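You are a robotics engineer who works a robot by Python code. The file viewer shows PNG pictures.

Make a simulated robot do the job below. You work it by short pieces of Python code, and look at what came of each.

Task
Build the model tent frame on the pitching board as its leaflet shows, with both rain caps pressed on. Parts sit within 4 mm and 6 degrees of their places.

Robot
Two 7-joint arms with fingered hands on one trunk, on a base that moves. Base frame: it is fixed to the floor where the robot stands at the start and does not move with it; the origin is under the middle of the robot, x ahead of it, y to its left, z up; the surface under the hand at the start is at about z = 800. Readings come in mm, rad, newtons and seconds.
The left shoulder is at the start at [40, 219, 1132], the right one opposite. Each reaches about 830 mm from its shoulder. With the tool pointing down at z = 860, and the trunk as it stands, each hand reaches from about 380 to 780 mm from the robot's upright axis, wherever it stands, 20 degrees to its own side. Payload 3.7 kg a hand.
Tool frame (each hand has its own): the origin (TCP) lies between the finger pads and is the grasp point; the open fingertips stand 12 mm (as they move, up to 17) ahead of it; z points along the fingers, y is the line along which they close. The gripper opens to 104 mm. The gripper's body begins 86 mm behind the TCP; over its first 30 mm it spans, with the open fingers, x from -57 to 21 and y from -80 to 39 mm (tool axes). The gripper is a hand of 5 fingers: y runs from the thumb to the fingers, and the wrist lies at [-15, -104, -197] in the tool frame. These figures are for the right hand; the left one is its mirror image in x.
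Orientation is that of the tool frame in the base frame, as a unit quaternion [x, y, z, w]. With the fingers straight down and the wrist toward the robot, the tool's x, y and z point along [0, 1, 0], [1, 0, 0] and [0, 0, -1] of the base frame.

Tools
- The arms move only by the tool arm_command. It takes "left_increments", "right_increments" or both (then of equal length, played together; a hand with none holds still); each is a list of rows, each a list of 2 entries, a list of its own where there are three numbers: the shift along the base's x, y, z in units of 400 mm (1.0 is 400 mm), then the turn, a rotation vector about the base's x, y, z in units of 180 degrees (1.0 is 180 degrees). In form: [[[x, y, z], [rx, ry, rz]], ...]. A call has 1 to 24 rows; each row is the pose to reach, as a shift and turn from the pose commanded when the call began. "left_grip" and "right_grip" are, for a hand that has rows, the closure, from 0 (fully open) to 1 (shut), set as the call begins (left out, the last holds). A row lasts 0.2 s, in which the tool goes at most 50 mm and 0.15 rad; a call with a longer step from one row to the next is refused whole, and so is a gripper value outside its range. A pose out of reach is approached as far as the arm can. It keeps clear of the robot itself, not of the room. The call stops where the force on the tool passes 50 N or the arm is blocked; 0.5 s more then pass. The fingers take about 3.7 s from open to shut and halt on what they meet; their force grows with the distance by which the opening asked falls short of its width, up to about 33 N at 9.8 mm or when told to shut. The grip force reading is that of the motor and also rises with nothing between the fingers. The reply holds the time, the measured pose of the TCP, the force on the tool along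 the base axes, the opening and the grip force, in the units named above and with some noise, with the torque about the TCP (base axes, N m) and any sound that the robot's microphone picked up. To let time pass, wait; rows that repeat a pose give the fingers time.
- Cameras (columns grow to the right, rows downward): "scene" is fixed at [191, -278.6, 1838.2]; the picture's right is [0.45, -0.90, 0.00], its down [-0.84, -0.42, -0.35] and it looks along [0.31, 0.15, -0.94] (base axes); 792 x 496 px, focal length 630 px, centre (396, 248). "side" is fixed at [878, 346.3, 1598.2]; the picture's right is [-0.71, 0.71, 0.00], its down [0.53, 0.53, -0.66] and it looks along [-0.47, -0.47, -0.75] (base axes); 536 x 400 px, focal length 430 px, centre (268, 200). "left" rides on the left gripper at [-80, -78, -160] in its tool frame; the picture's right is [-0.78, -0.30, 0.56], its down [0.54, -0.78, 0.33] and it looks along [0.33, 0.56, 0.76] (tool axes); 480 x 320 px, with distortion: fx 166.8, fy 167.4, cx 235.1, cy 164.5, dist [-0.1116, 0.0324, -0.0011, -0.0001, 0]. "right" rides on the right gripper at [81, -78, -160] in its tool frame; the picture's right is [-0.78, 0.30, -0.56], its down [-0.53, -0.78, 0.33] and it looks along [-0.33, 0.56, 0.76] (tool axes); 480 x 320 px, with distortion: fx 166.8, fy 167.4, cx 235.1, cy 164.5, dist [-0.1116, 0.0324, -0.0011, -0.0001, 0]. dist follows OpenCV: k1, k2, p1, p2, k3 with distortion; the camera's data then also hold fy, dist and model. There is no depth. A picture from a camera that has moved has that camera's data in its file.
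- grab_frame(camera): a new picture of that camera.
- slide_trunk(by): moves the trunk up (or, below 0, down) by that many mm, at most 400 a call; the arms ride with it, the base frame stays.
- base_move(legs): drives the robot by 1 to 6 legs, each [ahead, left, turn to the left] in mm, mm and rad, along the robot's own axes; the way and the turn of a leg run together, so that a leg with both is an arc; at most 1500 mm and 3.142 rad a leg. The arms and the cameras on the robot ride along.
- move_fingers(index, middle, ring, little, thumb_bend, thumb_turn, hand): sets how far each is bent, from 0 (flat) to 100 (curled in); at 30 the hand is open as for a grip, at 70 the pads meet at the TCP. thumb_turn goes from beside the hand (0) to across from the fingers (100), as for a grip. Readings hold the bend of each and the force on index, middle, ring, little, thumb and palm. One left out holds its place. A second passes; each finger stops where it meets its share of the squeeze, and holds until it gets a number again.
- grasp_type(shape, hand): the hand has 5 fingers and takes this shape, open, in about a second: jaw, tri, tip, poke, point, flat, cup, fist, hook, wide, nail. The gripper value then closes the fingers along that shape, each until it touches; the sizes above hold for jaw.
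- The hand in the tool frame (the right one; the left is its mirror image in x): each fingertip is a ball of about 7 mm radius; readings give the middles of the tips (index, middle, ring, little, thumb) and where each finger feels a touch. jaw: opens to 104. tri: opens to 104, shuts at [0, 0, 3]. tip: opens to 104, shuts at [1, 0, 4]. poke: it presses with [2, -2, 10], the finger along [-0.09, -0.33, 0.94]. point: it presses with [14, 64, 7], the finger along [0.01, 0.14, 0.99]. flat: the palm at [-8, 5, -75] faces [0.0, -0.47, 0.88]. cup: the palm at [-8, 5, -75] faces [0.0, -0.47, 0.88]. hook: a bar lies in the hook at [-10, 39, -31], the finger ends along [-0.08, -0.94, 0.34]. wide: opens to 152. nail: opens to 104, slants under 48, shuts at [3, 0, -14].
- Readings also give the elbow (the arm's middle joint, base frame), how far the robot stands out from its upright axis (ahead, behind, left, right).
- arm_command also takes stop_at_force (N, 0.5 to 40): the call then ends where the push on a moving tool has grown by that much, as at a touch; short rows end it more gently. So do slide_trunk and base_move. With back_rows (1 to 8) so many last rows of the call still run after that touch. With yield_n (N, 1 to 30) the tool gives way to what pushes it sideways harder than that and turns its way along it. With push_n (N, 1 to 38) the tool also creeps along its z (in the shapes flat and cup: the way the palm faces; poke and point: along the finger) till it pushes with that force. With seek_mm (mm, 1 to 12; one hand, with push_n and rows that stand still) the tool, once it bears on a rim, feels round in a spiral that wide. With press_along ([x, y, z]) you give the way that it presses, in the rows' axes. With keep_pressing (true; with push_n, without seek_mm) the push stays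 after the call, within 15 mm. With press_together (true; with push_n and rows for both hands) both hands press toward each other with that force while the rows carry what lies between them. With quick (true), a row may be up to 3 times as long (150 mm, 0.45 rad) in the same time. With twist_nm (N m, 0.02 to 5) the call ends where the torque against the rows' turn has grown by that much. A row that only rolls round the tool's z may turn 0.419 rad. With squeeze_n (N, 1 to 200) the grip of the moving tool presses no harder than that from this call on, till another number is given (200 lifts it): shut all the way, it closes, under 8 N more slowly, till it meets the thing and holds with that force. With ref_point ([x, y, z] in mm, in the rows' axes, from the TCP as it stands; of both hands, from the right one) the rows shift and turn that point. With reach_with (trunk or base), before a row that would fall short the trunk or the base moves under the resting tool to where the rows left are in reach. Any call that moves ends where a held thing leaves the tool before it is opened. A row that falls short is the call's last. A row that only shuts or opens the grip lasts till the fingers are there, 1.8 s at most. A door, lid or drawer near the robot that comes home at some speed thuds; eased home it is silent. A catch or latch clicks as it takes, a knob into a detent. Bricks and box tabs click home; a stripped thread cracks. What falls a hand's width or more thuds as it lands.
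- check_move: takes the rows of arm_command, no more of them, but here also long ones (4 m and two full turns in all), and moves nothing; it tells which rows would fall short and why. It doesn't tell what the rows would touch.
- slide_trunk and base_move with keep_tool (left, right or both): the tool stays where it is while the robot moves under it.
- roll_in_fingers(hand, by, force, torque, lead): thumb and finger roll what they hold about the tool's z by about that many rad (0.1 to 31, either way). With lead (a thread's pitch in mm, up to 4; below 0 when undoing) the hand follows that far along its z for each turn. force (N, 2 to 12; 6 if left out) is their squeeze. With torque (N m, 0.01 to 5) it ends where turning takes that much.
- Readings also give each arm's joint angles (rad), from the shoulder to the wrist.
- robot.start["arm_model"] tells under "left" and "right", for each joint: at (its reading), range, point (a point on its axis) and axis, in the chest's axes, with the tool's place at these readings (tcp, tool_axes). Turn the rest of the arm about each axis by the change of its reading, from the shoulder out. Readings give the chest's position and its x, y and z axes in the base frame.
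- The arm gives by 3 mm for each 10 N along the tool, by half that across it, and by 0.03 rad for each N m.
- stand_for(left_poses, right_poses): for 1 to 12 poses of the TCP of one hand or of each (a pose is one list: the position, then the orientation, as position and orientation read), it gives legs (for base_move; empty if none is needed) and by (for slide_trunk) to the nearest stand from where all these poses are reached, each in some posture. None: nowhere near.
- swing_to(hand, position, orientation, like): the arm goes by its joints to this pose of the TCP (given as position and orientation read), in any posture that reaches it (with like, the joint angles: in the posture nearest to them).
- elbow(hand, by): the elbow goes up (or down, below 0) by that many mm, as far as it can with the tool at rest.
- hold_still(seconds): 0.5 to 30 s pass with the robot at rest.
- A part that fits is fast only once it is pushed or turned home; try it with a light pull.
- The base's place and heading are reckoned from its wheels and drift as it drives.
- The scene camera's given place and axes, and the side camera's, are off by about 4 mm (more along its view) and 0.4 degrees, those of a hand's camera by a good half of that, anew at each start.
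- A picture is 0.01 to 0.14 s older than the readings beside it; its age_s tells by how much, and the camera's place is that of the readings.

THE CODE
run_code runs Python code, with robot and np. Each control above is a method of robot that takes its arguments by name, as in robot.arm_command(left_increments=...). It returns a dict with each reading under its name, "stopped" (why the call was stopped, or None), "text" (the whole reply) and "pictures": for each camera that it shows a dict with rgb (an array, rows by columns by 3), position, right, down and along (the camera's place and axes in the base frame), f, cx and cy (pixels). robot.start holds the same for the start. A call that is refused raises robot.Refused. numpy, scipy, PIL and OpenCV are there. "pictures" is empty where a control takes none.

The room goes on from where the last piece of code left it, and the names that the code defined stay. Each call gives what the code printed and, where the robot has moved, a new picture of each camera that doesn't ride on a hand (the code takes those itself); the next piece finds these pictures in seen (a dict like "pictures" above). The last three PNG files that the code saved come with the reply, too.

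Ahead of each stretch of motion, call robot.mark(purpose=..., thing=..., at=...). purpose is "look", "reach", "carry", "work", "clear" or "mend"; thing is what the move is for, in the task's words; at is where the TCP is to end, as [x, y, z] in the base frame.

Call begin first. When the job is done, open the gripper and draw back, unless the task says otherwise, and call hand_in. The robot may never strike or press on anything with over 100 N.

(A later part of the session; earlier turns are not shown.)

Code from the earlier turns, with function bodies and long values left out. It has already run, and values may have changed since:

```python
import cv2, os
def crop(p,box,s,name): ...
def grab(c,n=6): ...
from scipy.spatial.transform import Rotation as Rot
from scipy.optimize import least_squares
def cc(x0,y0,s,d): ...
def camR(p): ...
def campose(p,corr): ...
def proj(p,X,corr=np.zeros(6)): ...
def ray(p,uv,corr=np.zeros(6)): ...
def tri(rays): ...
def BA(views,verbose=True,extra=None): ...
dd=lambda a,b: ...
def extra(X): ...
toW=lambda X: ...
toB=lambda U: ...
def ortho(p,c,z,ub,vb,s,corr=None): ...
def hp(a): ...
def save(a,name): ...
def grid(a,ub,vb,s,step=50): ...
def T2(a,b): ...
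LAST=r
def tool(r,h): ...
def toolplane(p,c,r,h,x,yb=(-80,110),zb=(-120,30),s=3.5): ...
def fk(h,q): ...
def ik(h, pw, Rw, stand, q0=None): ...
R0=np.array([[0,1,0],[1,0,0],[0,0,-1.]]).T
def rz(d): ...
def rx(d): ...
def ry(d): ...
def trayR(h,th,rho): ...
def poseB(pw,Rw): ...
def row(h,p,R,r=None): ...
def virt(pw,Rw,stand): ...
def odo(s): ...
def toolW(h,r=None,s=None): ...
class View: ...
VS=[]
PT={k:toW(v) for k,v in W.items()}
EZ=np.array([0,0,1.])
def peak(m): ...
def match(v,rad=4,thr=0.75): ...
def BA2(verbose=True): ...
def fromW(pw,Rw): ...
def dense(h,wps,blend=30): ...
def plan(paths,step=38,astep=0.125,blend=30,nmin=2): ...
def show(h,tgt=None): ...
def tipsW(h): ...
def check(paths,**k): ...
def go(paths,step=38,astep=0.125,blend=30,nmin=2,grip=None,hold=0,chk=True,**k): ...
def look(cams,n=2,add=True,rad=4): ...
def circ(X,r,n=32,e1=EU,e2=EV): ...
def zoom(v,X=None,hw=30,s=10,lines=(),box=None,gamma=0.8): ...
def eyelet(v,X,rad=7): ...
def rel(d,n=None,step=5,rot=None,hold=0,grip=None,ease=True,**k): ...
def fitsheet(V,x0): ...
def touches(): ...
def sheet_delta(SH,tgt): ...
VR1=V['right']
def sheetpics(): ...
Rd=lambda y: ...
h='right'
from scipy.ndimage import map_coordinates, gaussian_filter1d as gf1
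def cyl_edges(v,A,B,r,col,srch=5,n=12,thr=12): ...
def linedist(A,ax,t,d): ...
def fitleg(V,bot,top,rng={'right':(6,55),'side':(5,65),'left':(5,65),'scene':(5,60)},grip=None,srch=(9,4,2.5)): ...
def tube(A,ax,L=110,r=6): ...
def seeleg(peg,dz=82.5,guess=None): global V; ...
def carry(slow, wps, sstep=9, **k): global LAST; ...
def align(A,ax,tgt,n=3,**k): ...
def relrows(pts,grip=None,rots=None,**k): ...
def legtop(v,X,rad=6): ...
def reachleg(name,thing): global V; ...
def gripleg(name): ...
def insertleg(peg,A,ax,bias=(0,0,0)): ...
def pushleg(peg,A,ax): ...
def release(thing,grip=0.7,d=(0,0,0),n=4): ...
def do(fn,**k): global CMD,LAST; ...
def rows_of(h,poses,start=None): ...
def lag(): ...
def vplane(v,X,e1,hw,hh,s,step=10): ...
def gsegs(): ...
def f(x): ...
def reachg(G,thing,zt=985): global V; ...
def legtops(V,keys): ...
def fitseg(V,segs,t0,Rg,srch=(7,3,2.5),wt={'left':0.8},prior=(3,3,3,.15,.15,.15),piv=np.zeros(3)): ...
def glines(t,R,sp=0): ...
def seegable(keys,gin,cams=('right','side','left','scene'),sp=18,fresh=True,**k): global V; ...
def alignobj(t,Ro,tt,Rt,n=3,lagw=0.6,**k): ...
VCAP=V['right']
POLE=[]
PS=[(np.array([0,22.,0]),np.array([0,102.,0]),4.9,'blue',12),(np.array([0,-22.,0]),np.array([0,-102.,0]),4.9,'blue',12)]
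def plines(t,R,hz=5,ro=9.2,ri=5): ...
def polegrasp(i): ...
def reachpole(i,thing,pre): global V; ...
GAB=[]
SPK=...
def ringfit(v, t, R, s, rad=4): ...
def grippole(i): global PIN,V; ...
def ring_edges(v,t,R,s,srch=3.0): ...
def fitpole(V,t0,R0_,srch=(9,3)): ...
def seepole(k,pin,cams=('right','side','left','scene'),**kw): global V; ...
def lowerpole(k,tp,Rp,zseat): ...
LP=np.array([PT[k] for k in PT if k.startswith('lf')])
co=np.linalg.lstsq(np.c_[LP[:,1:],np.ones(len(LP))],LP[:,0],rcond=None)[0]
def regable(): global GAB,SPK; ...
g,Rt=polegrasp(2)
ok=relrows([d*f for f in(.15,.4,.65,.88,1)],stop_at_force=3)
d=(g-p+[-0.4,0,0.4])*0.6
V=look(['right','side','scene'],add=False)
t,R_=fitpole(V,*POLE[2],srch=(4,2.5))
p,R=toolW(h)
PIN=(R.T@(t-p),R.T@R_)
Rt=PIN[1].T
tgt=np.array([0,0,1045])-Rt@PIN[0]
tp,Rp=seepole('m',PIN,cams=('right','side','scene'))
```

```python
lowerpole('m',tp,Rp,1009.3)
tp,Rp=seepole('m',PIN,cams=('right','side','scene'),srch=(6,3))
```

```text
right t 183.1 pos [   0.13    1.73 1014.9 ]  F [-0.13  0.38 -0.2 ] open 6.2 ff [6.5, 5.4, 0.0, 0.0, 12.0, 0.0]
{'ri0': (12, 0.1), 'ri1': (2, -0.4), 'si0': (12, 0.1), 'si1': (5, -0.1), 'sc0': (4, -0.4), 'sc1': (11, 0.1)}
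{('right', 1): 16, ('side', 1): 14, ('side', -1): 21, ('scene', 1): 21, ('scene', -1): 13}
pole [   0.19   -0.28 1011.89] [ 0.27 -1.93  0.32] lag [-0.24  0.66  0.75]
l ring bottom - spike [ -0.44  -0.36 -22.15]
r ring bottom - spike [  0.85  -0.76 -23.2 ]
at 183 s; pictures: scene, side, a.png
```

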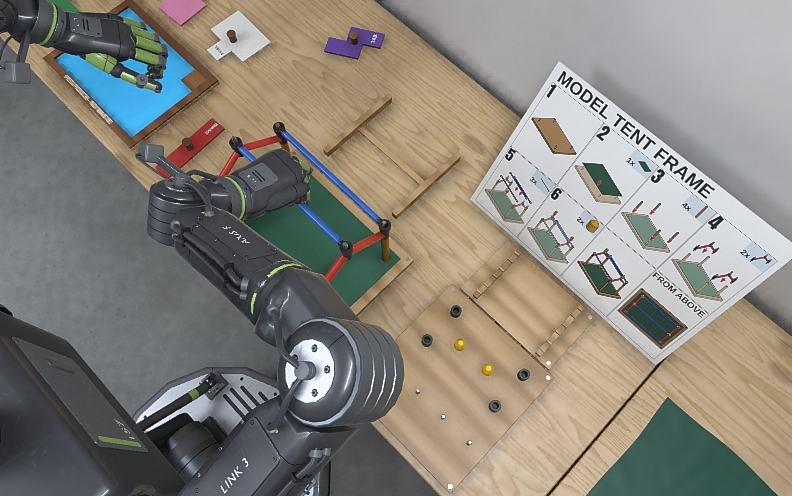

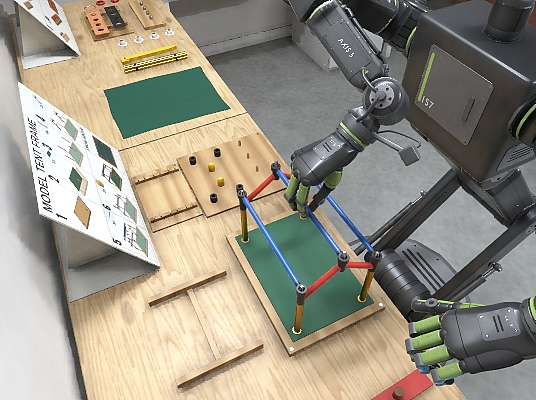

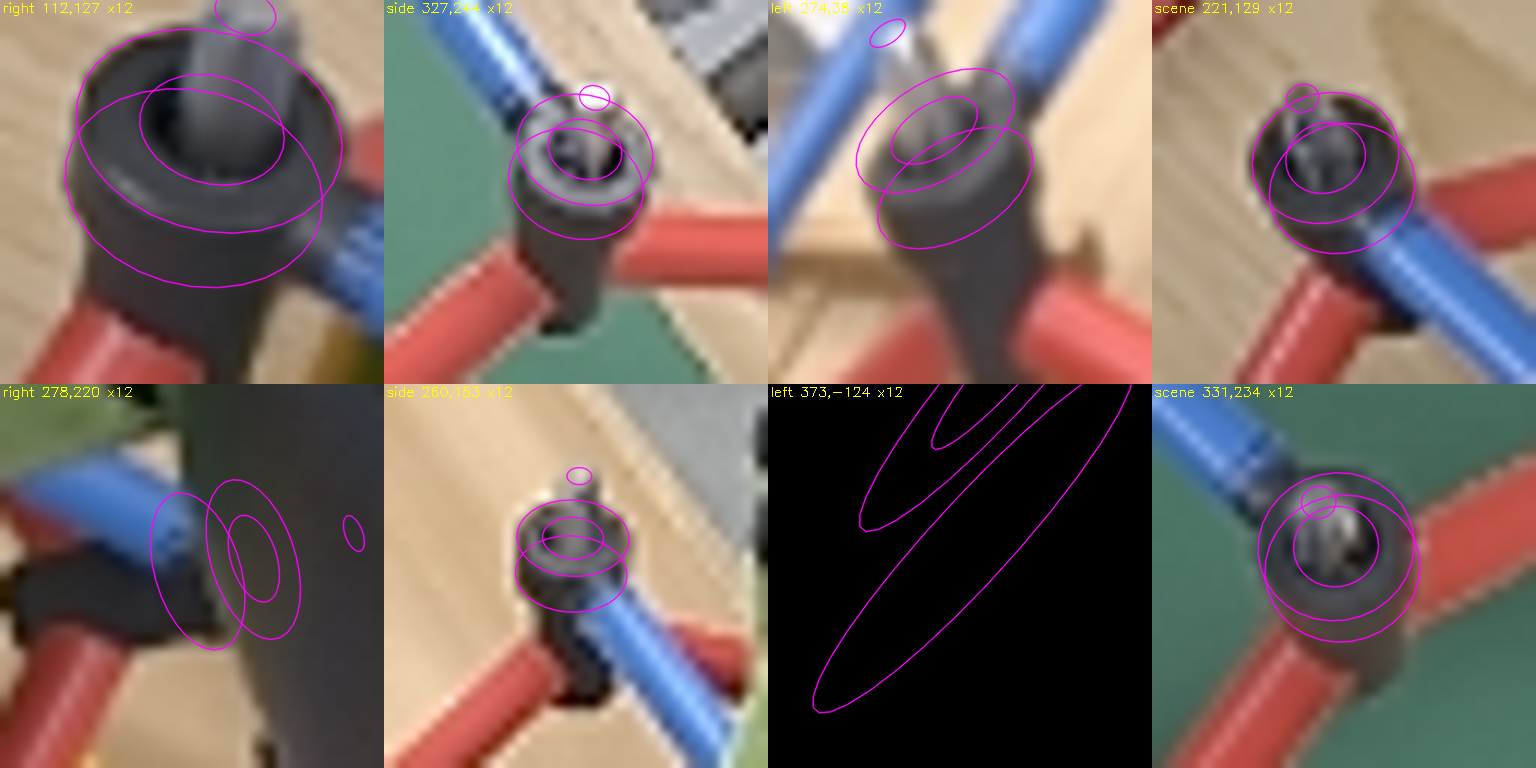

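```python
CP=np.array([8.8,16.5,4.0,23.])
AN=np.linspace(0,2*np.pi,28,endpoint=False)
def capM(cp): return np.vstack([np.c_[r_*np.cos(AN),r_*np.sin(AN),np.full(28,z)] for r_,z in((cp[0],0),(cp[0],cp[1]),(cp[2],cp[3]))])
def cap_edges(v,t,R,cp,srch=3.0,nodark=True):
    M=capM(cp); uv=v.proj(M@R.T+t); Hh,Ww=v.rgb.shape[:2]
    if uv.min()<4 or uv[:,0].max()>Ww-4 or uv[:,1].max()>Hh-4: return []
    idx=cv2.convexHull(uv.astype(np.float32),returnPoints=False).ravel(); c=uv.mean(0); F=(v.rgb@[.5,.6,-1.4]).astype(np.float32); out=[]
    pxmm=np.linalg.norm(uv[idx]-c,axis=1).mean()/11
    for j,i in enumerate(idx):
        a=uv[idx[(j+1)%len(idx)]]-uv[i]; b=uv[i]-uv[idx[j-1]]; tn=a/np.linalg.norm(a)+b/np.linalg.norm(b); n=np.array([tn[1],-tn[0]]); n/=np.linalg.norm(n); n*=np.sign(n@(uv[i]-c))
        o=np.arange(-srch*pxmm-1,srch*pxmm+1,0.1); q=(uv[i]+o[:,None]*n-0.5).astype(np.float32)
        f=cv2.remap(F,q[None,:,0],q[None,:,1],cv2.INTER_CUBIC)[0]; g=-gf1(f,5,order=1,mode='nearest')*10; k=int(np.argmax(g))
        if g[k]<14 or k<10 or k>len(o)-10: continue
        e=uv[i]+o[k]*n; ob=(e+2*n).astype(int)
        if nodark and v.rgb[min(ob[1],Hh-1),min(ob[0],Ww-1)].max()<75: continue
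        out.append((i,e,n))
    return out if len(out)>=5 else []
def clines(t,R): return [circ(t+R[:,2]*z,r_,e1=R[:,0],e2=R[:,1]) for r_,z in((CP[0],0),(CP[0],CP[1]),(CP[2],CP[3]))]
RV=[v for v in VS if v.c=='right']
vs=[V['side'],V['scene'],VR1,VCAP,RV[-3],RV[-5]]
ZT=PT['Tnl'][2]-0.5; print(ZT)
x=np.r_[PT['K1'][:2],PT['K2'][:2],CP,ZT]
for it in range(2):
    E=[(v,j,[np.array(z) for z in zip(*e)]) for v in vs for j in(0,1) for e in [cap_edges(v,np.r_[x[2*j:2*j+2],x[8]],np.eye(3),x[4:8])] if e]
    s_=least_squares(lambda x:np.concatenate([((v.proj(capM(x[4:8])[i]+np.r_[x[2*j:2*j+2],x[8]])-q)*n).sum(1)/.3 for v,j,(i,q,n) in E]+[(x[4:8]-CP)/1.5]),x,loss='soft_l1'); x=s_.x
print(x,len(E),np.std(s_.fun)*.3); CP=x[4:8]; CAP=[np.r_[x[0:2],x[8]],np.r_[x[2:4],x[8]]]
save(np.vstack([np.hstack([zoom(v,c+10*EZ,16,8,clines(c,np.eye(3))) for v in vs]) for c in CAP]),'a.png')
```

```text
807.6812785619175
[  55.39 -313.31   57.02 -373.      8.57   15.53    4.89   21.16  808.91] 11 0.34076147234690535
at 183 s; pictures: a.png
```

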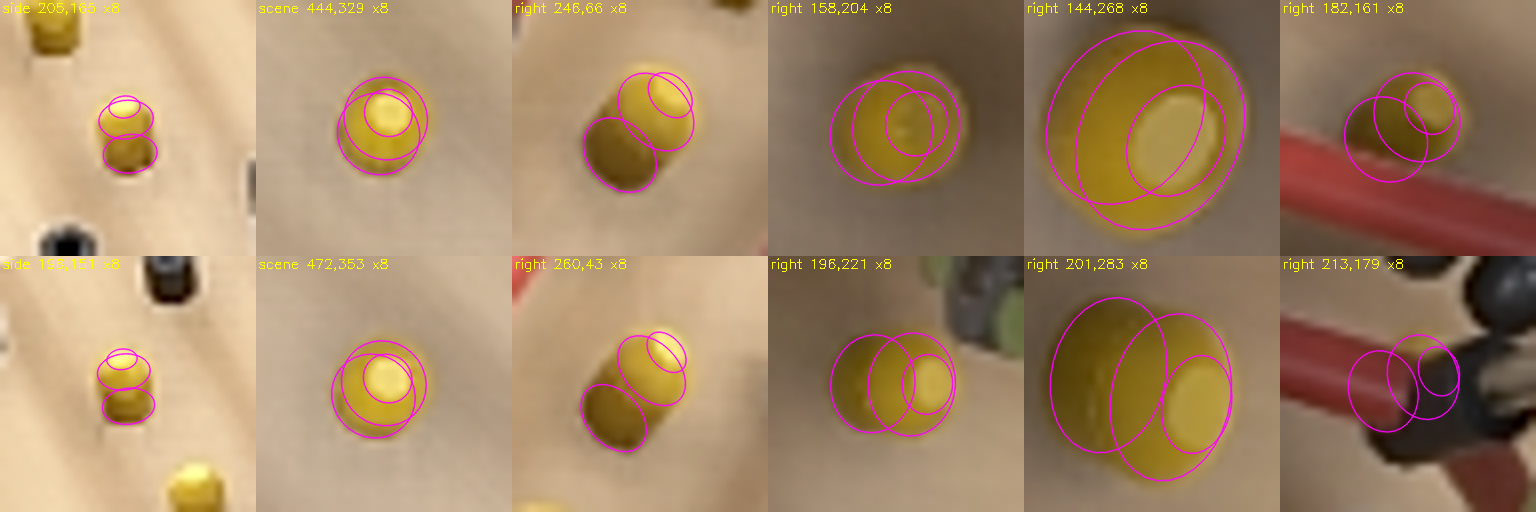

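```python
CP=np.array([8.7,16.2,4.6,22.])
for c in CAP: c[2]=808.2
RC=ry(-3)@R0
def reachcap(j,thing,pre):
    global V
    g=np.r_[CAP[j][0]-0.8,CAP[j][1],821.5]; robot.mark(purpose='reach',thing=thing,at=toB(g).tolist())
    go({h:pre+[(g+[0,0,80],RC),(g+[0,0,10],RC)]},step=40,blend=35,astep=.135)
    V=look(['right','side','scene']); print(tipsW(h)[[0,1,4]]-CAP[j],lag())
    save(np.hstack([zoom(V['right'],box=(160,150,300,270),s=6,lines=clines(CAP[j],np.eye(3))),zoom(V['side'],g,36,10)]),'a.png'); return g
release('ridge pole of the tent frame',grip=0.67)
p,R=toolW(h)
g=reachcap(1,'first rain cap',[(np.r_[p[:2],1085],R),([35,-250,1075],None)])
regable()
for u,z in((75,967),(-75,967),(0,1011)):
    t,R_=fitpole({c:V[c] for c in('side','scene')},np.array([u,0,z*1.]),np.eye(3),srch=(4,2.5)); print(t,Rot.from_matrix(R_).as_rotvec(degrees=True))
```

```text
right t 184.6 pos [  -0.53   -0.39 1014.7 ]  F [ 0.05 -0.15  0.33] open 33.7 ff [0.1, 0.0, 0.1, 0.1, 0.0, 0.1]
right t 189.2 pos [  57.4  -372.49  832.4 ] err [1.18 0.51 0.9 ] rot [-0.08 -0.05  0.  ] F [ 0.13 -0.06 -0.2 ] open 33.9 ff [0.1, 0.1, 0.0, 0.0, 0.0, 0.0]
[[ 24.16   9.3   21.45]
 [ 24.38  -7.6   21.08]
 [-24.82   0.5   19.75]] [0.89 0.38 0.68]
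{'si0': (10, 0.0), 'si1': (2, 0.4), 'si2': (10, 0.0), 'si3': (4, -0.1), 'sc0': (10, 0.1), 'sc1': (2, 0.1), 'sc2': (10, 0.0)}
[ -0.49 119.76 928.89] [-0.2   0.3  -0.27]
{'si0': (8, 0.1), 'si1': (3, -0.5), 'si2': (10, 0.0), 'si3': (2, 0.5), 'sc0': (10, 0.1), 'sc1': (3, -0.3), 'sc2': (10, 0.0), 'sc3': (3, -0.2)}
[  -0.18 -120.16  928.82] [-0.24  0.24  0.05]
[   0.03  120.11 1029.59] [   0.25 -119.74 1029.52]
{'si0': (12, -0.0), 'si1': (12, -0.0), 'sc0': (12, -0.0), 'sc1': (12, -0.0)}
{('side', -1): 17, ('scene', 1): 20, ('scene', -1): 14}
[ 74.92  -1.32 967.75] [0.23 2.19 0.14]
{'si0': (12, 0.0), 'si1': (12, 0.0), 'sc0': (12, -0.0), 'sc1': (12, -0.0)}
{('side', -1): 14, ('scene', 1): 21}
[-75.72   0.15 967.65] [ 0.1  -1.65  0.44]
{'si0': (12, -0.0), 'si1': (12, 0.0), 'sc0': (12, 0.0), 'sc1': (12, 0.0)}
{('side', 1): 15, ('side', -1): 18, ('scene', 1): 21, ('scene', -1): 15}
[  -0.32    0.11 1011.53] [0.11 0.07 0.39]
at 189 s; pictures: scene, side, a.png, b.png
```

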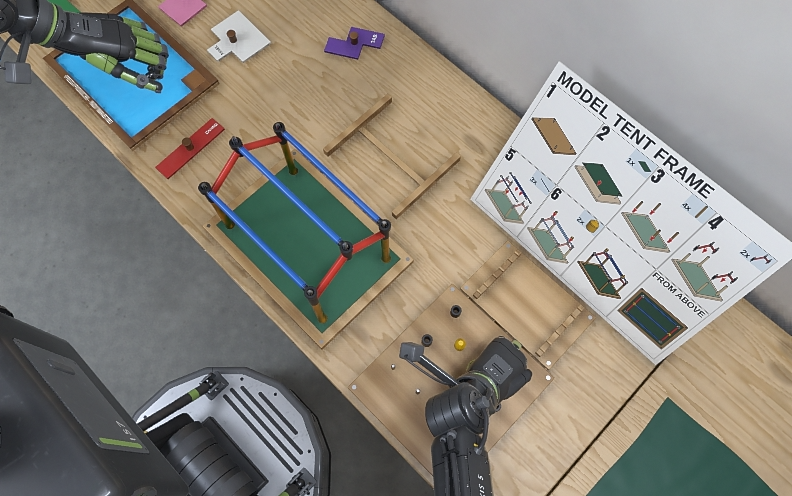

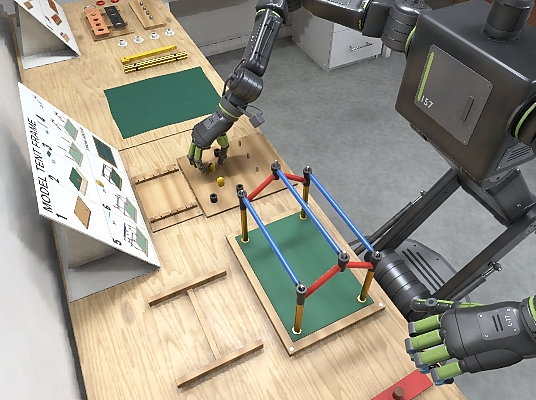

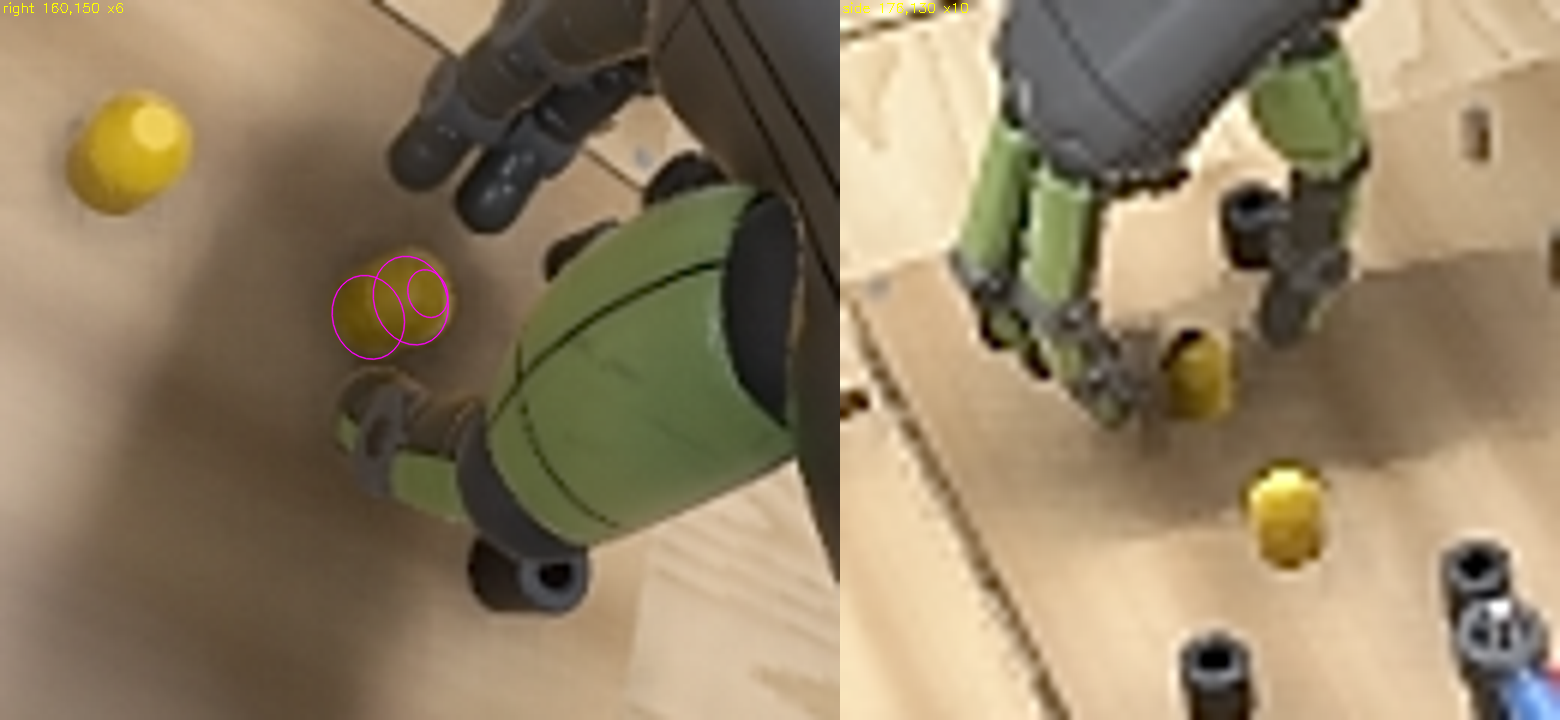

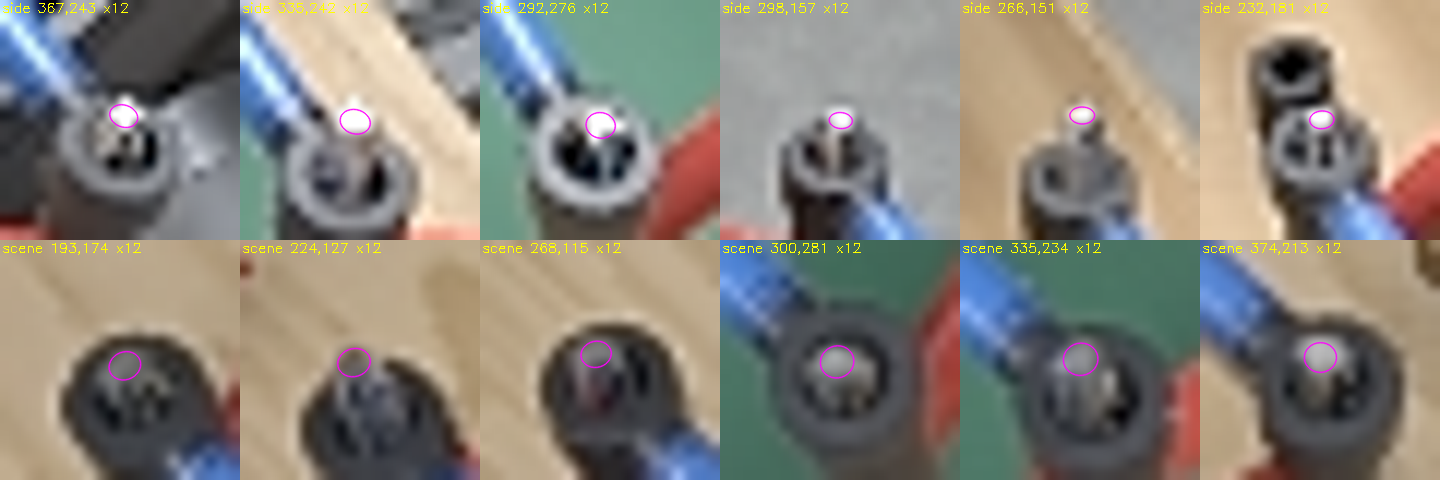

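```python
def fitcap(V,t0,R0_,srch=(4,2.2),pt=2.5,pr=0.08,grip=None):
    x=np.zeros(5)
    def un(x):
        R=Rot.from_rotvec([x[3],x[4],0]).as_matrix()@R0_; return t0+R0_[:,2]*10+x[:3]-R[:,2]*10,R
    for sr in srch:
        t,R=un(x); E={c:[np.array(z) for z in zip(*e)] for c,v in V.items() for e in [cap_edges(v,t,R,CP,sr)] if e}
        def f(x):
            t,R=un(x); M=capM(CP)@R.T+t
            return np.concatenate([((V[c].proj(M[i])-q)*n).sum(1)/(1.0 if c=='left' else .35) for c,(i,q,n) in E.items()]+[x/[pt,pt,pt,pr,pr]])
        x=least_squares(f,x,loss='soft_l1',x_scale=[1,1,1,.05,.05]).x
    t,R=un(x); print({c:len(e[0]) for c,e in E.items()},'cap',t,'lean',np.degrees(R[:2,2])); return t,R
def capshots(t,R,extra=(),name='a.png'):
    ims=[zoom(V[c],t+8*EZ,hw,384/2/hw,clines(t,R)+list(extra),gamma=0.7) for c,hw in(('right',24),('side',16),('left',24),('scene',16))]
    raw=[zoom(V[c],t+8*EZ,hw,384/2/hw,gamma=0.7) for c,hw in(('right',24),('side',16),('left',24),('scene',16))]
    save(np.vstack([np.hstack(ims),np.hstack(raw)]),name)
def gripcap(j,g):
    global V,CIN
    p,R=toolW(h); d=g-p+0.4*lag()
    ok=relrows([d*f for f in(.35,.75,1)],stop_at_force=3); print(tipsW(h)[[0,1,4]]-CAP[j]); touches()
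    p,R=toolW(h); d=(g-p)*0.6; assert ok and np.linalg.norm(d)<3
    rel({h:d},n=1,hold=8,grip=1.0,squeeze_n=18); touches(); print(tipsW(h)[[0,1,4]]-CAP[j])
    V=look(['right','side','scene','left'],add=False)
    t,Rc=fitcap({c:V[c] for c in('right','side')},CAP[j],np.eye(3)); capshots(t,Rc)
    p,R=toolW(h); CIN=(R.T@(t-p),R.T@Rc); print(CIN[0])
gripcap(1,g+[0.5,0,0])
```

```text
right t 190.2 pos [  55.7  -372.44  821.6 ]  F [0.09 0.98 1.  ] open 33.9 ff [0.0, 0.0, 0.1, 0.1, 0.7, 0.0]
[[ 22.47   9.32  10.68]
 [ 22.66  -7.58  10.33]
 [-26.84   0.3    9.3 ]]
['right_touch: [-, -, -, -, [1.9, -29.2, 11.1]]']
right t 193.3 pos [  55.6  -373.42  821.6 ]  F [0.15 0.02 0.79] open 7.8 ff [4.2, 7.8, 0.0, 0.0, 10.6, 0.0]
['right_touch: [[3.8, 2.6, 4.0], [-7.8, 7.7, 4.1], -, -, [-1.5, -7.4, 2.3]]']
[[  5.11   7.47   9.21]
 [ 11.07  -9.72  10.17]
 [-14.95  -1.63   9.79]]
{'side': 12} cap [  57.27 -374.21  809.53] lean [ 0.22 -1.46]
[-0.75  1.04 12.14]
at 193 s; pictures: scene, side, a.png
```

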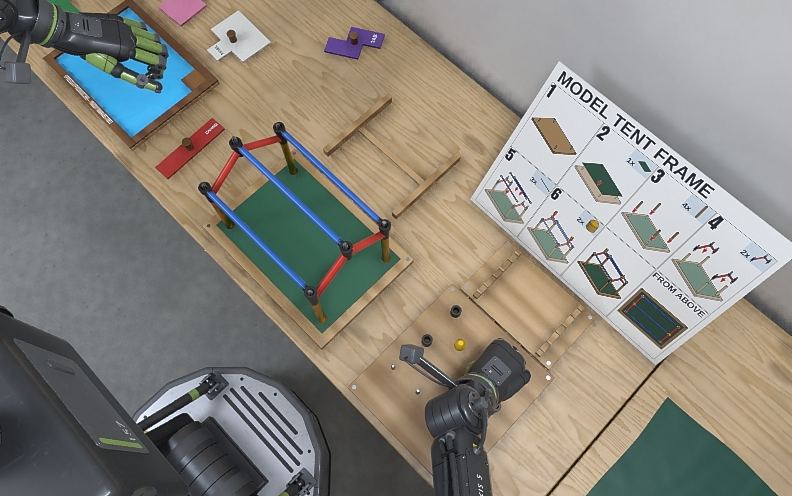

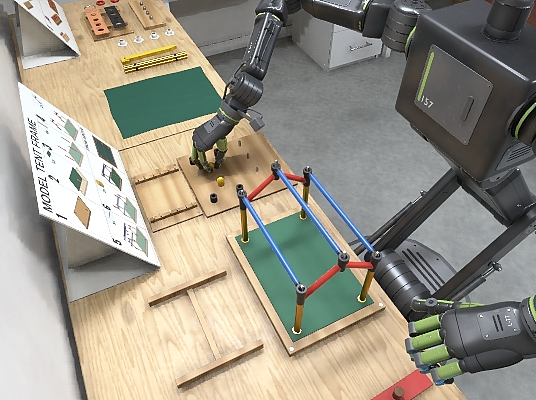

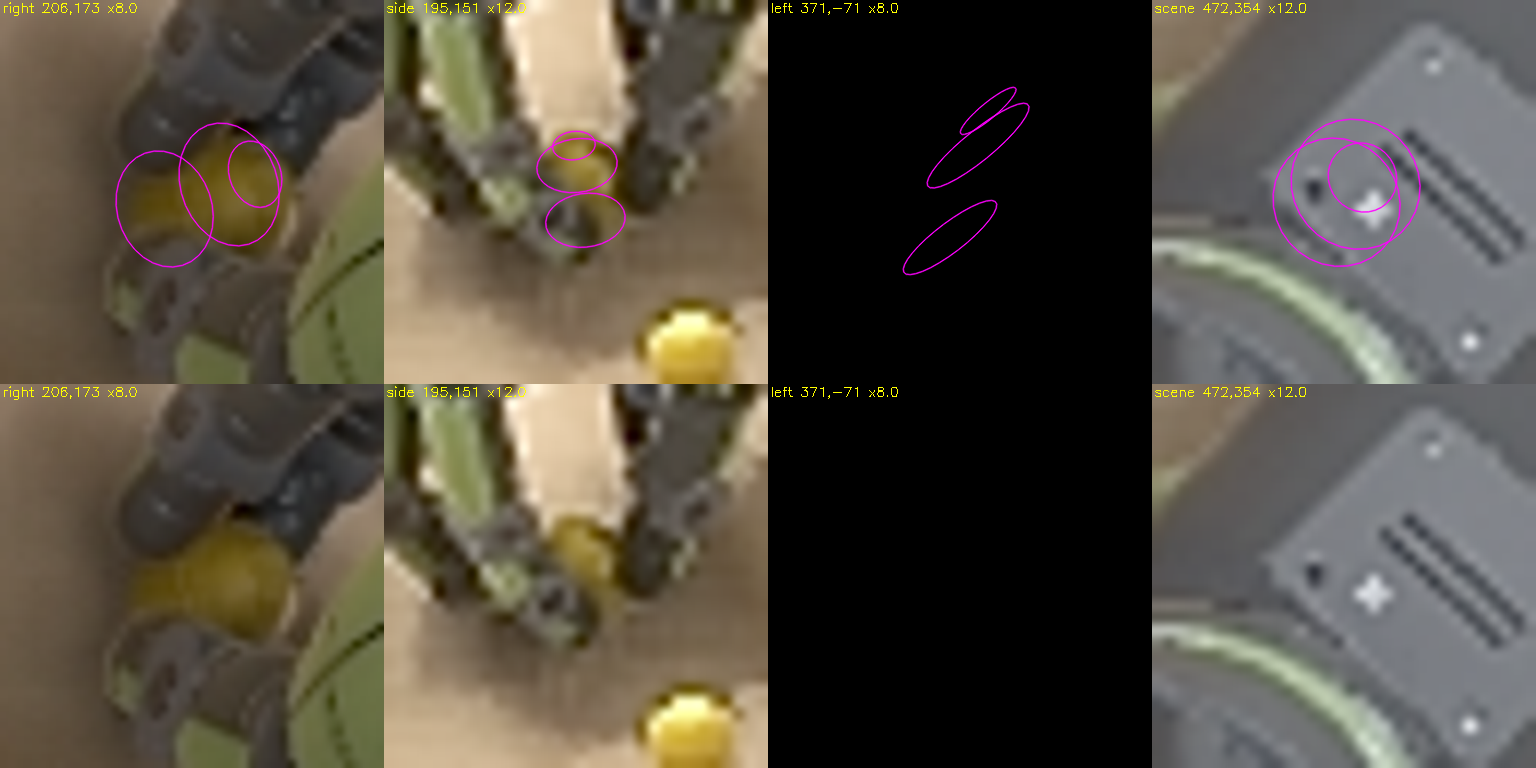

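```python
def capfromtips():
    T=np.array(LAST['right_fingertips'])[[0,1,4]]
    s=least_squares(lambda x:np.linalg.norm(T[:,:2]-x[:2],axis=1)-x[2]-np.array([0,0,0.6]),[0,0,14]); return s.x
print(capfromtips())
p,R=toolW(h); CIN=(np.r_[capfromtips()[:2],4]+R.T@[0,0,-9.4],R.T)
robot.mark(purpose='carry',thing='first rain cap',at=toB([0,124,1029]).tolist())
Rt=rz(0)@R; tgt=SPK['m','l']+10*EZ-Rt@CIN[0]
carry(18,[([p[0],p[1],960],R),([40,-260,1090],None),(np.r_[tgt[:2],1090],Rt),(tgt,Rt)],sstep=9,step=42,blend=36)
touches()
def seecap(s,cams=('right','side','scene','left'),**k):
    global V
    V=look(['right','side','scene','left'],add=False,n=3); p,R=toolW(h); ct=capfromtips(); print('tips',ct,p+R@np.r_[ct[:2],4])
    t,Rc=fitcap({c:V[c] for c in cams},p+R@CIN[0],R@CIN[1],**k); capshots(t,Rc,[circ(SPK['m',s],2)])
    print('cap - spike',t-SPK['m',s],'in tool',R.T@(t-p),'lag',lag()); return t,Rc
tc,Rc=seecap('l')
```

```text
[-3.94  0.03 13.4 ]
right t 198.7 pos [   1.79  125.6  1053.  ] err [2.   1.55 0.03] rot [ 0. -0. -0.] F [-1.87  0.53  0.9 ] open 8.1 ff [3.2, 10.0, 0.0, 0.1, 10.9, 0.1]
['right_touch: [[4.8, 2.1, 3.8], [-6.5, 8.4, 3.2], -, -, [-2.1, -8.7, 3.5]]']
tips [-3.42 -0.36 13.46] [   1.64  122.17 1049.  ]
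{'right': 13, 'side': 5, 'scene': 8, 'left': 23} cap [   1.07  121.31 1041.13] lean [ 2.43 -5.41]
cap - spike [ 1.04  1.2  11.54] in tool [-4.26 -1.34 11.82] lag [1.5  1.16 0.02]
at 199 s; pictures: scene, side, a.png
```

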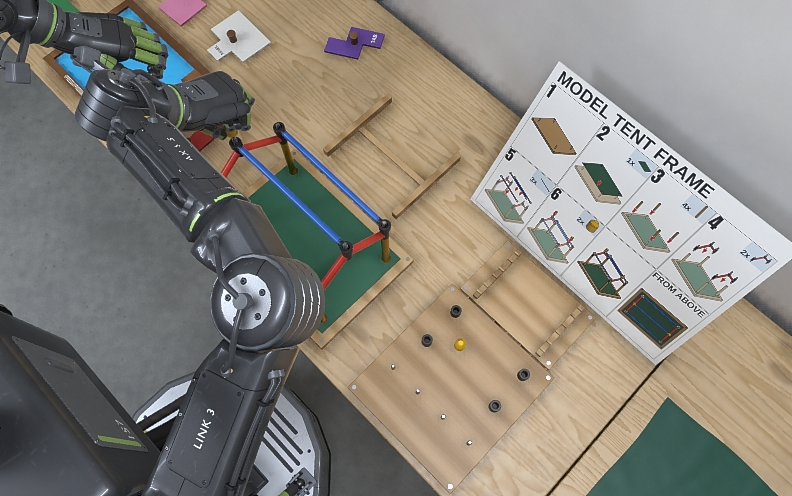

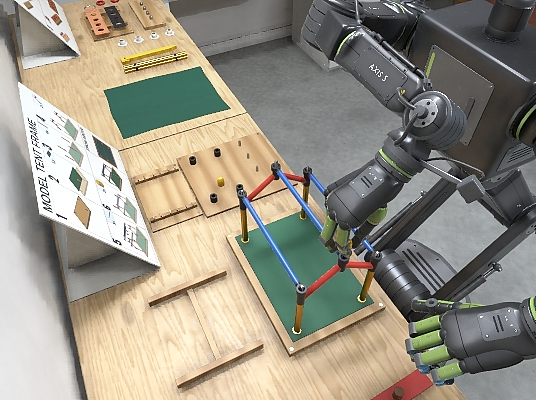

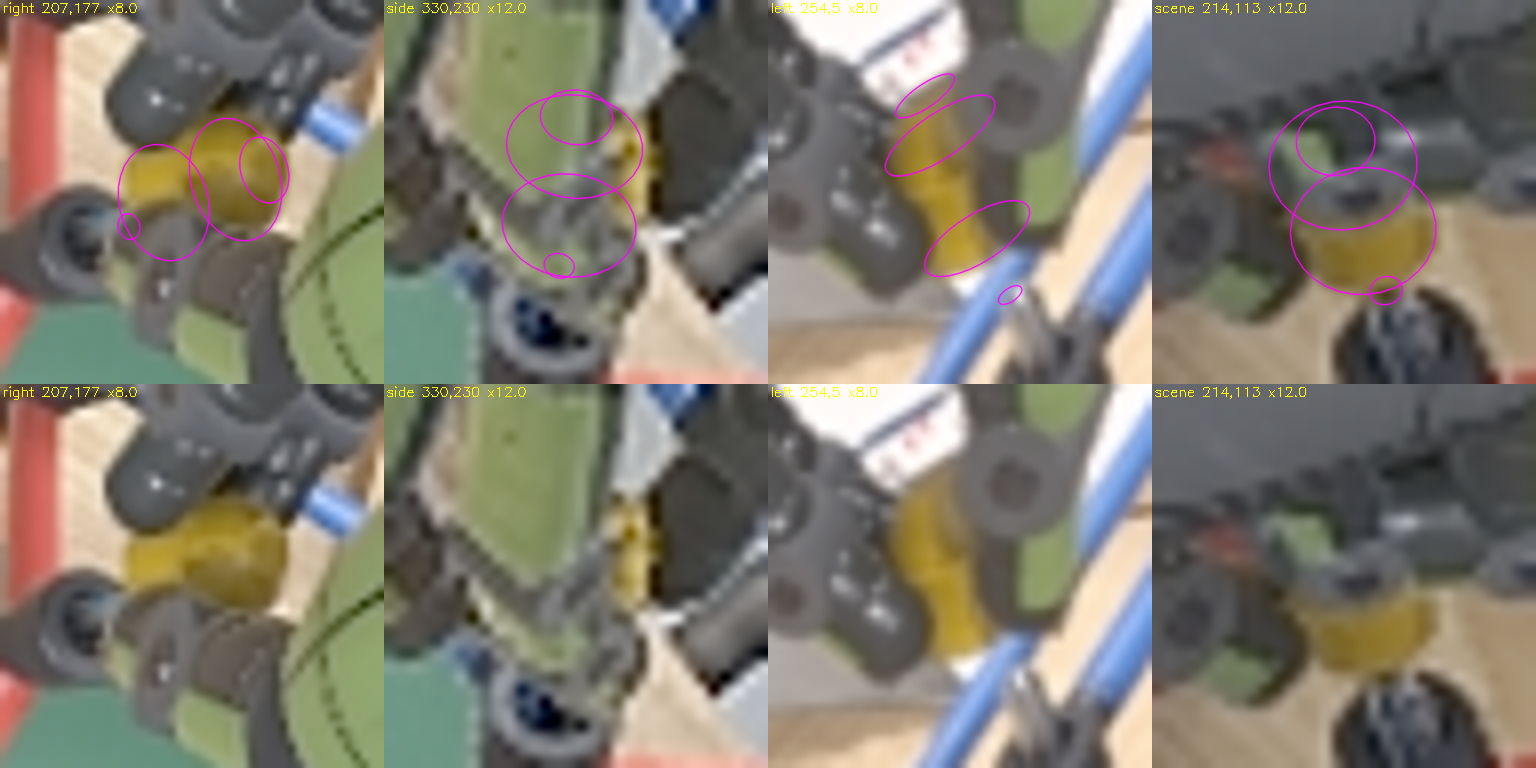

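```python
p,R=toolW(h); cb=np.array([1.3,121.7,1040.3]); CIN=(R.T@(cb-p),R.T)
def capnow(s):
    p,R=toolW(h); c=p+R@CIN[0]; print('cap bottom - spike top',c-SPK['m',s],'lag',lag()); return c
e=SPK['m','l']-cb+0.5*lag()
relrows([[e[0],e[1],z] for z in(-4,-7,-8)])
c=capnow('l'); e=SPK['m','l']-c+0.4*lag(); assert np.linalg.norm(e[:2])<2.5
relrows([[e[0],e[1],z] for z in(-1,-2.5,-4.5,-7,-10,-13,-15.5,-17.5)],stop_at_force=4)
touches(); capnow('l')
tc,Rc=seecap('l',pr=0.04)
```

```text
right t 199.8 pos [   0.09  123.45 1043.6 ]  F [-0.1   0.28  0.2 ] open 8.4 ff [3.7, 10.5, 0.0, 0.0, 11.3, 0.0]
cap bottom - spike top [-0.41 -0.54  1.3 ] lag [ 0.24  0.01 -1.04]
>> heard: snap
>> stopped in row 8 (right hand): the force on the tool changed by as much as was asked; the commanded pose now lies on the row's line, as far along as the tool got
right t 202.3 pos [   0.12  124.62 1028.3 ]  F [ 0.1 -0.6  1.7] open 7.8 ff [3.2, 13.0, 0.1, 0.0, 15.4, 0.0]
['right_touch: [[4.4, 4.2, 3.0], [-9.0, 7.3, 2.9], -, -, [-2.3, -8.0, 3.0]]']
cap bottom - spike top [ -0.36   0.61 -14.  ] lag [0. 0. 0.]
tips [-3.88  0.53 12.86] [   0.87  120.73 1024.34]
{'right': 11, 'scene': 5, 'left': 12} cap [  -0.98  118.58 1015.57] lean [14.42 -0.48]
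cap - spike [ -1.01  -1.53 -14.02] in tool [-6.01 -1.81 12.66] lag [0. 0. 0.]
at 202 s; pictures: scene, side, a.png
```

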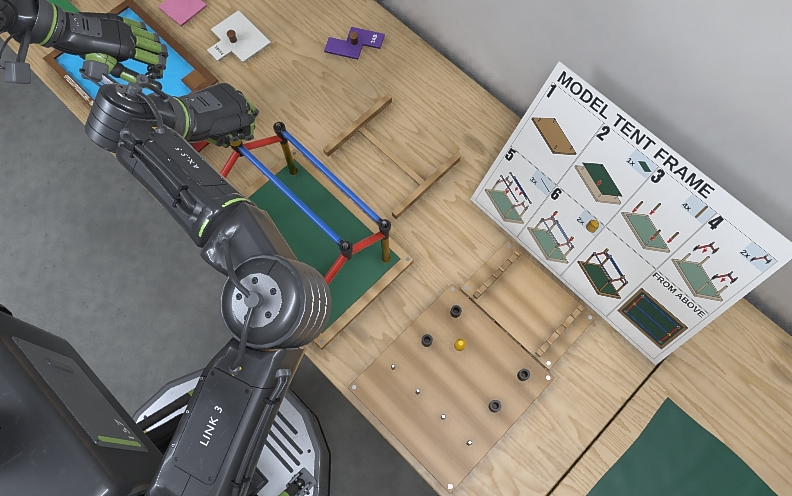

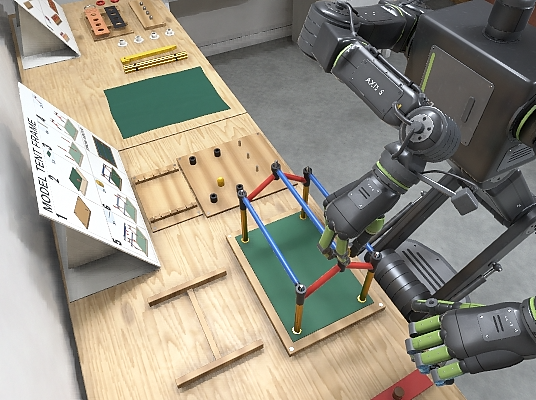

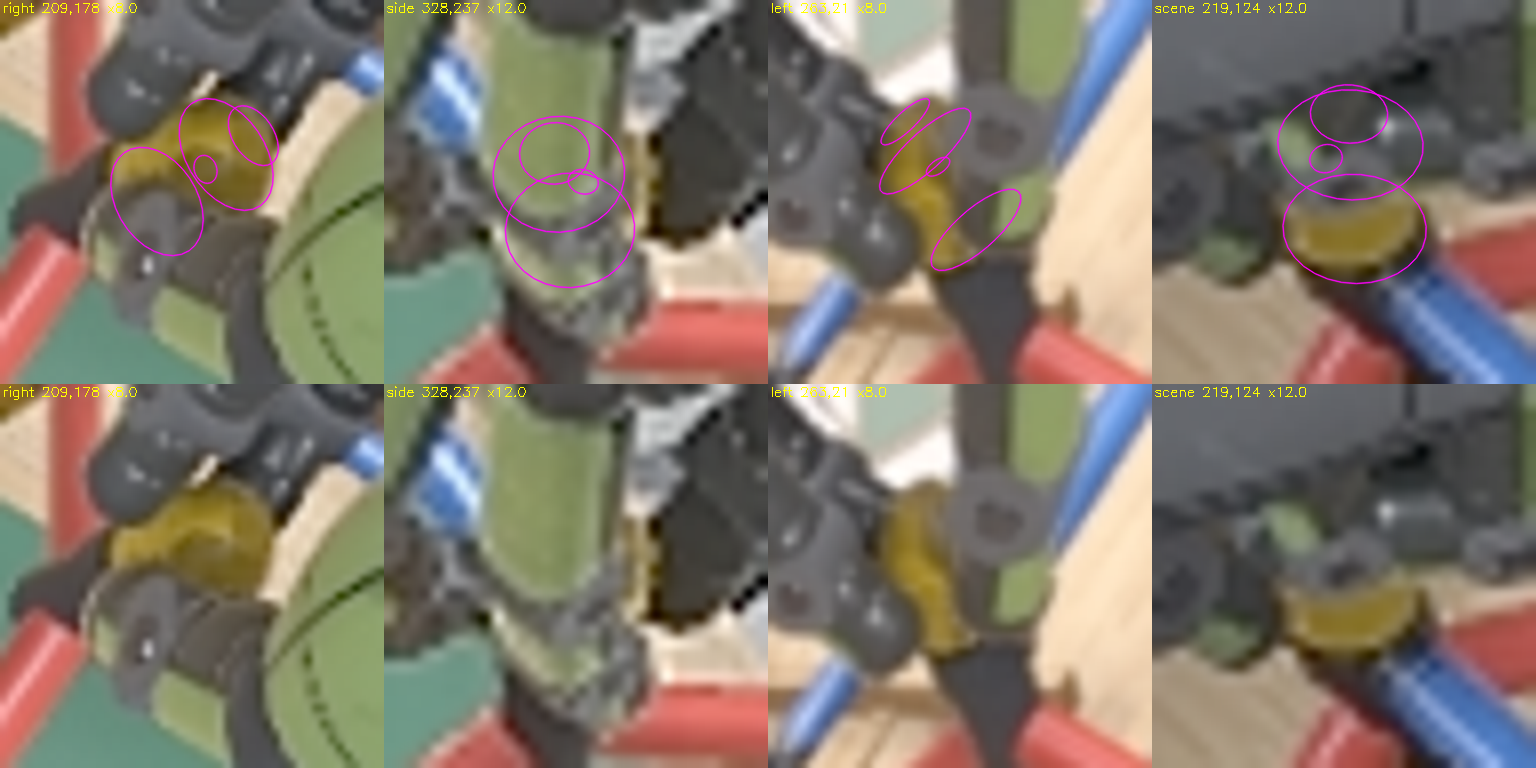

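```python
def ridgez(v_):
    global V
    V=look(['right','side','scene','left'],add=False)
    t,R_=fitseg({c:V[c] for c in('side','scene')},PS,np.array([0,0,1012.]),np.eye(3),srch=(6,2.5),prior=(3,.01,4,.1,.001,.1))
    print('ridge ends',t+R_@[0,120,0],t-R_@[0,120,0])
    t1,R1=fitseg({c:V[c] for c in('side','scene')},gsegs(),np.array([0,v_,929.5]),rz(90),prior=(1,1,4,.02,.02,.02),srch=(5,2.5)); print('gable',t1,Rot.from_matrix(R1@rz(-90)).as_rotvec(degrees=True))
p,R=toolW(h); z_home=p[2]
robot.mark(purpose='work',thing='first rain cap',at=toB(p).tolist())
relrows([[0,0,-1.5],[0,0,-3],[0,0,-4]],stop_at_force=9); touches()
ridgez(120)
p,R=toolW(h); up=z_home+3.5-p[2]+lag()[2]
relrows([[0,0,up*0.5],[0,0,up],[0,0,up],[0,0,up]],stop_at_force=None) if False else relrows([[0,0,up*0.5],[0,0,up],[0,0,up],[0,0,up]])
ridgez(120); c=capnow('l'); capshots(c,np.eye(3))
```

```text
right t 203.4 pos [   0.44  122.09 1027.8 ]  F [-0.35  0.73  7.8 ] open 7.8 ff [4.2, 14.5, 0.0, 0.1, 16.8, 0.1]
['right_touch: [[4.6, 3.3, 3.0], [-6.5, 7.7, 2.5], -, -, [-2.2, -8.2, 2.6]]']
{'si0': (6, 0.1), 'si1': (12, -0.0), 'sc0': (12, 0.0), 'sc1': (12, 0.0)}
ridge ends [  -0.35  120.   1012.17] [   0.62 -120.   1011.47]
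{'si0': (10, 0.0), 'si1': (3, -1.0), 'si2': (10, 0.1), 'si3': (4, -0.2), 'sc0': (6, 0.2), 'sc2': (10, 0.0), 'sc3': (1, -2.2)}
gable [  0.58 119.61 928.88] [-0.37  0.22 -0.19]
right t 204.4 pos [   0.91  122.88 1030.9 ]  F [-0.11 -0.32 -0.93] open 8.0 ff [2.7, 9.7, 0.0, 0.0, 10.4, 0.0]
{'si0': (7, -0.0), 'si1': (12, -0.0), 'sc0': (12, 0.0), 'sc1': (12, 0.0)}
ridge ends [  -0.62  120.   1013.63] [   0.56 -120.   1011.8 ]
{'si0': (10, 0.0), 'si1': (3, -1.2), 'si2': (9, 0.0), 'si3': (4, 0.1), 'sc0': (6, 0.2), 'sc2': (10, 0.0), 'sc3': (2, -0.0)}
gable [  1.63 119.77 930.75] [-0.27 -0.7  -0.83]
cap bottom - spike top [  0.45  -1.14 -11.39] lag [ 0.6  -1.3  -0.67]
at 204 s; pictures: scene, side, a.png
```

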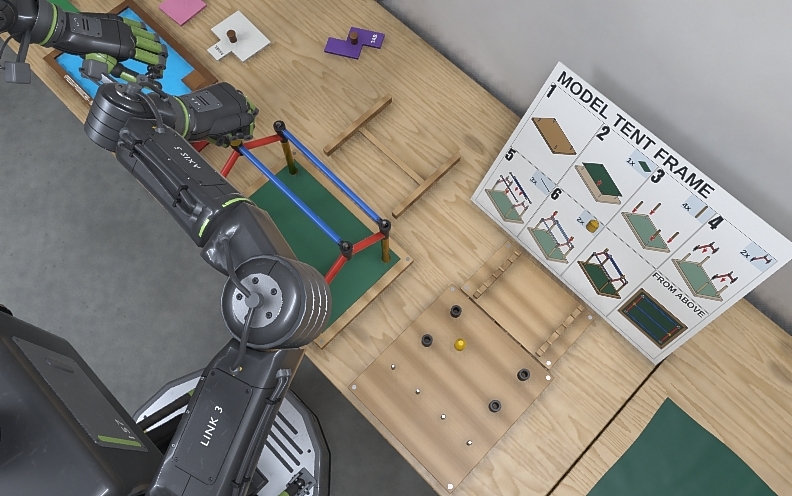

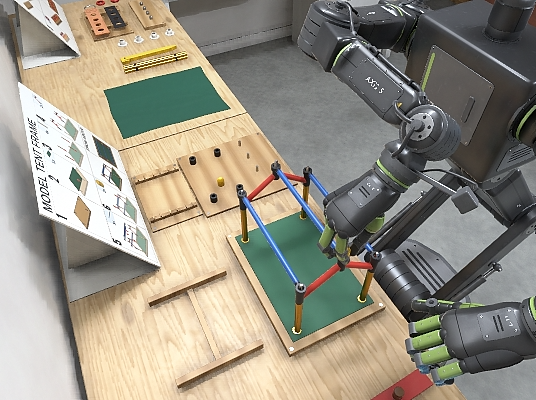

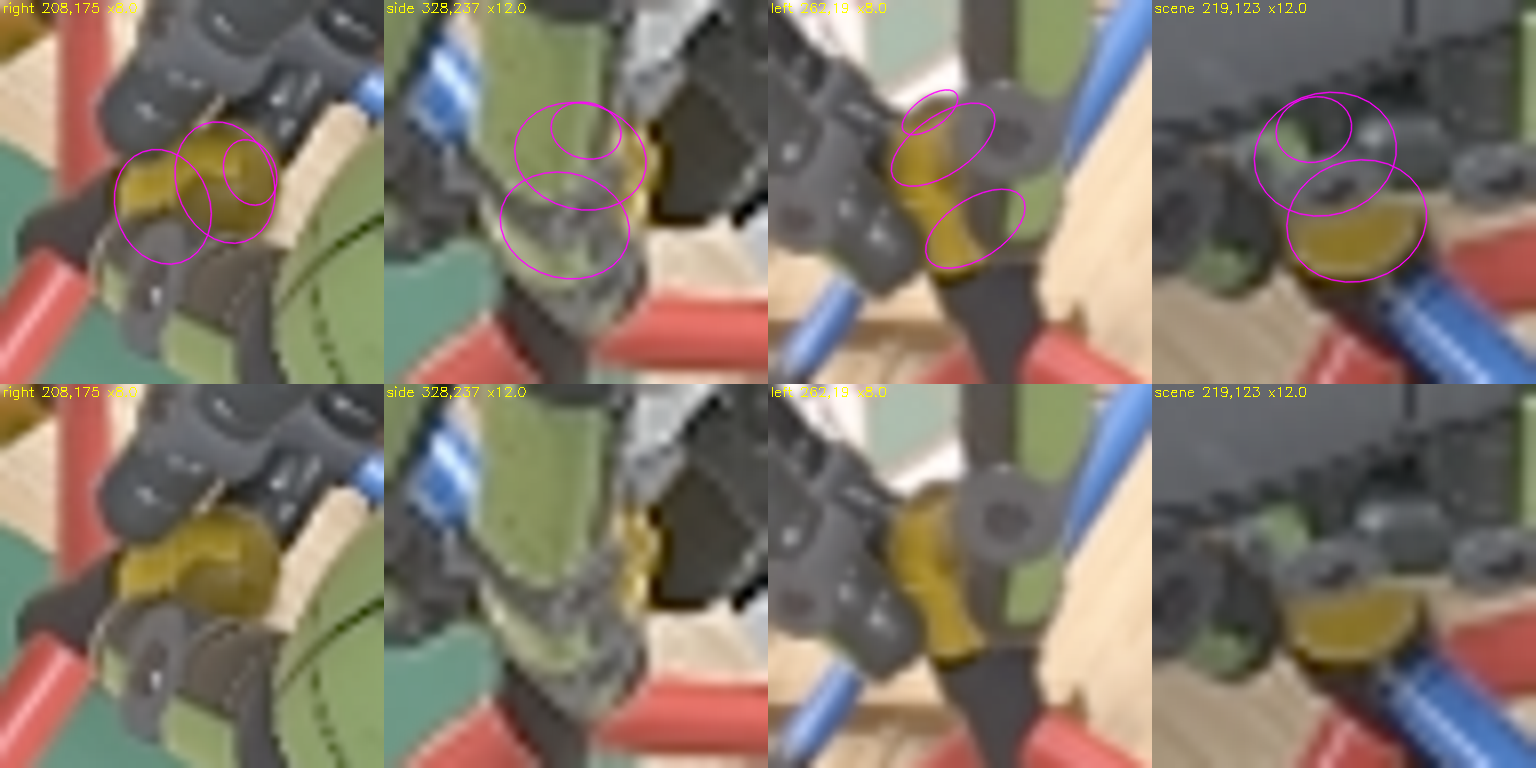

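```python
relrows([[-0.3,0,-2.3],[-0.5,0,-4.2]],stop_at_force=5)
release('first rain cap',grip=0.67)
p,R=toolW(h)
g=reachcap(0,'second rain cap',[(np.r_[p[:2],1095],R),([45,-235,1080],None)])
regable()
t,Rc=fitcap({c:V[c] for c in('side','scene')},SPK['m','l']-14*EZ,np.eye(3),pr=0.05)
save(np.hstack([zoom(V[c],t+5*EZ,20,16) for c in('side','scene')]),'b.png')
t0_,_=fitcap(V,CAP[0],np.eye(3),pr=0.001)
```

```text
right t 205.8 pos [  -0.17  124.84 1027.9 ]  F [ 0.29 -0.22  2.  ] open 8.8 ff [3.1, 12.6, 0.0, 0.1, 13.5, 0.0]
right t 207.3 pos [  -1.21  123.86 1027.5 ]  F [0.14 0.06 0.88] open 36.2 ff [0.0, 0.0, 0.0, 0.0, 0.1, 0.0]
right t 211.6 pos [  54.15 -314.41  829.  ] err [-0.44 -1.1  -2.5 ] rot [-0.17  0.02  0.  ] F [-0.47 -0.48  0.1 ] open 36.2 ff [0.0, 0.1, 0.0, 0.0, 0.0, 0.1]
[[ 22.6    8.69  18.81]
 [ 23.01 -10.51  18.59]
 [-27.06  -1.51  16.65]] [-0.33 -0.83 -1.87]
{'si0': (10, -0.0), 'si1': (3, 0.6), 'si2': (10, 0.0), 'si3': (4, -0.1), 'sc0': (10, 0.1), 'sc1': (2, 0.3), 'sc2': (10, 0.0)}
[ -0.48 119.91 928.9 ] [-0.13  0.32 -0.14]
{'si0': (8, 0.0), 'si1': (3, -0.3), 'si2': (10, 0.1), 'si3': (2, 0.5), 'sc0': (10, 0.1), 'sc1': (3, -0.2), 'sc2': (10, 0.0), 'sc3': (3, -0.2)}
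[  -0.14 -120.25  928.91] [-0.22  0.16  0.1 ]
[   0.09  120.14 1029.6 ] [   0.15 -119.87 1029.61]
{'side': 19, 'scene': 24} cap [  -1.06  119.41 1015.95] lean [2.57 2.84]
{'side': 30} cap [  55.79 -313.73  807.92] lean [0. 0.]
at 212 s; pictures: scene, side, a.png, b.png
```

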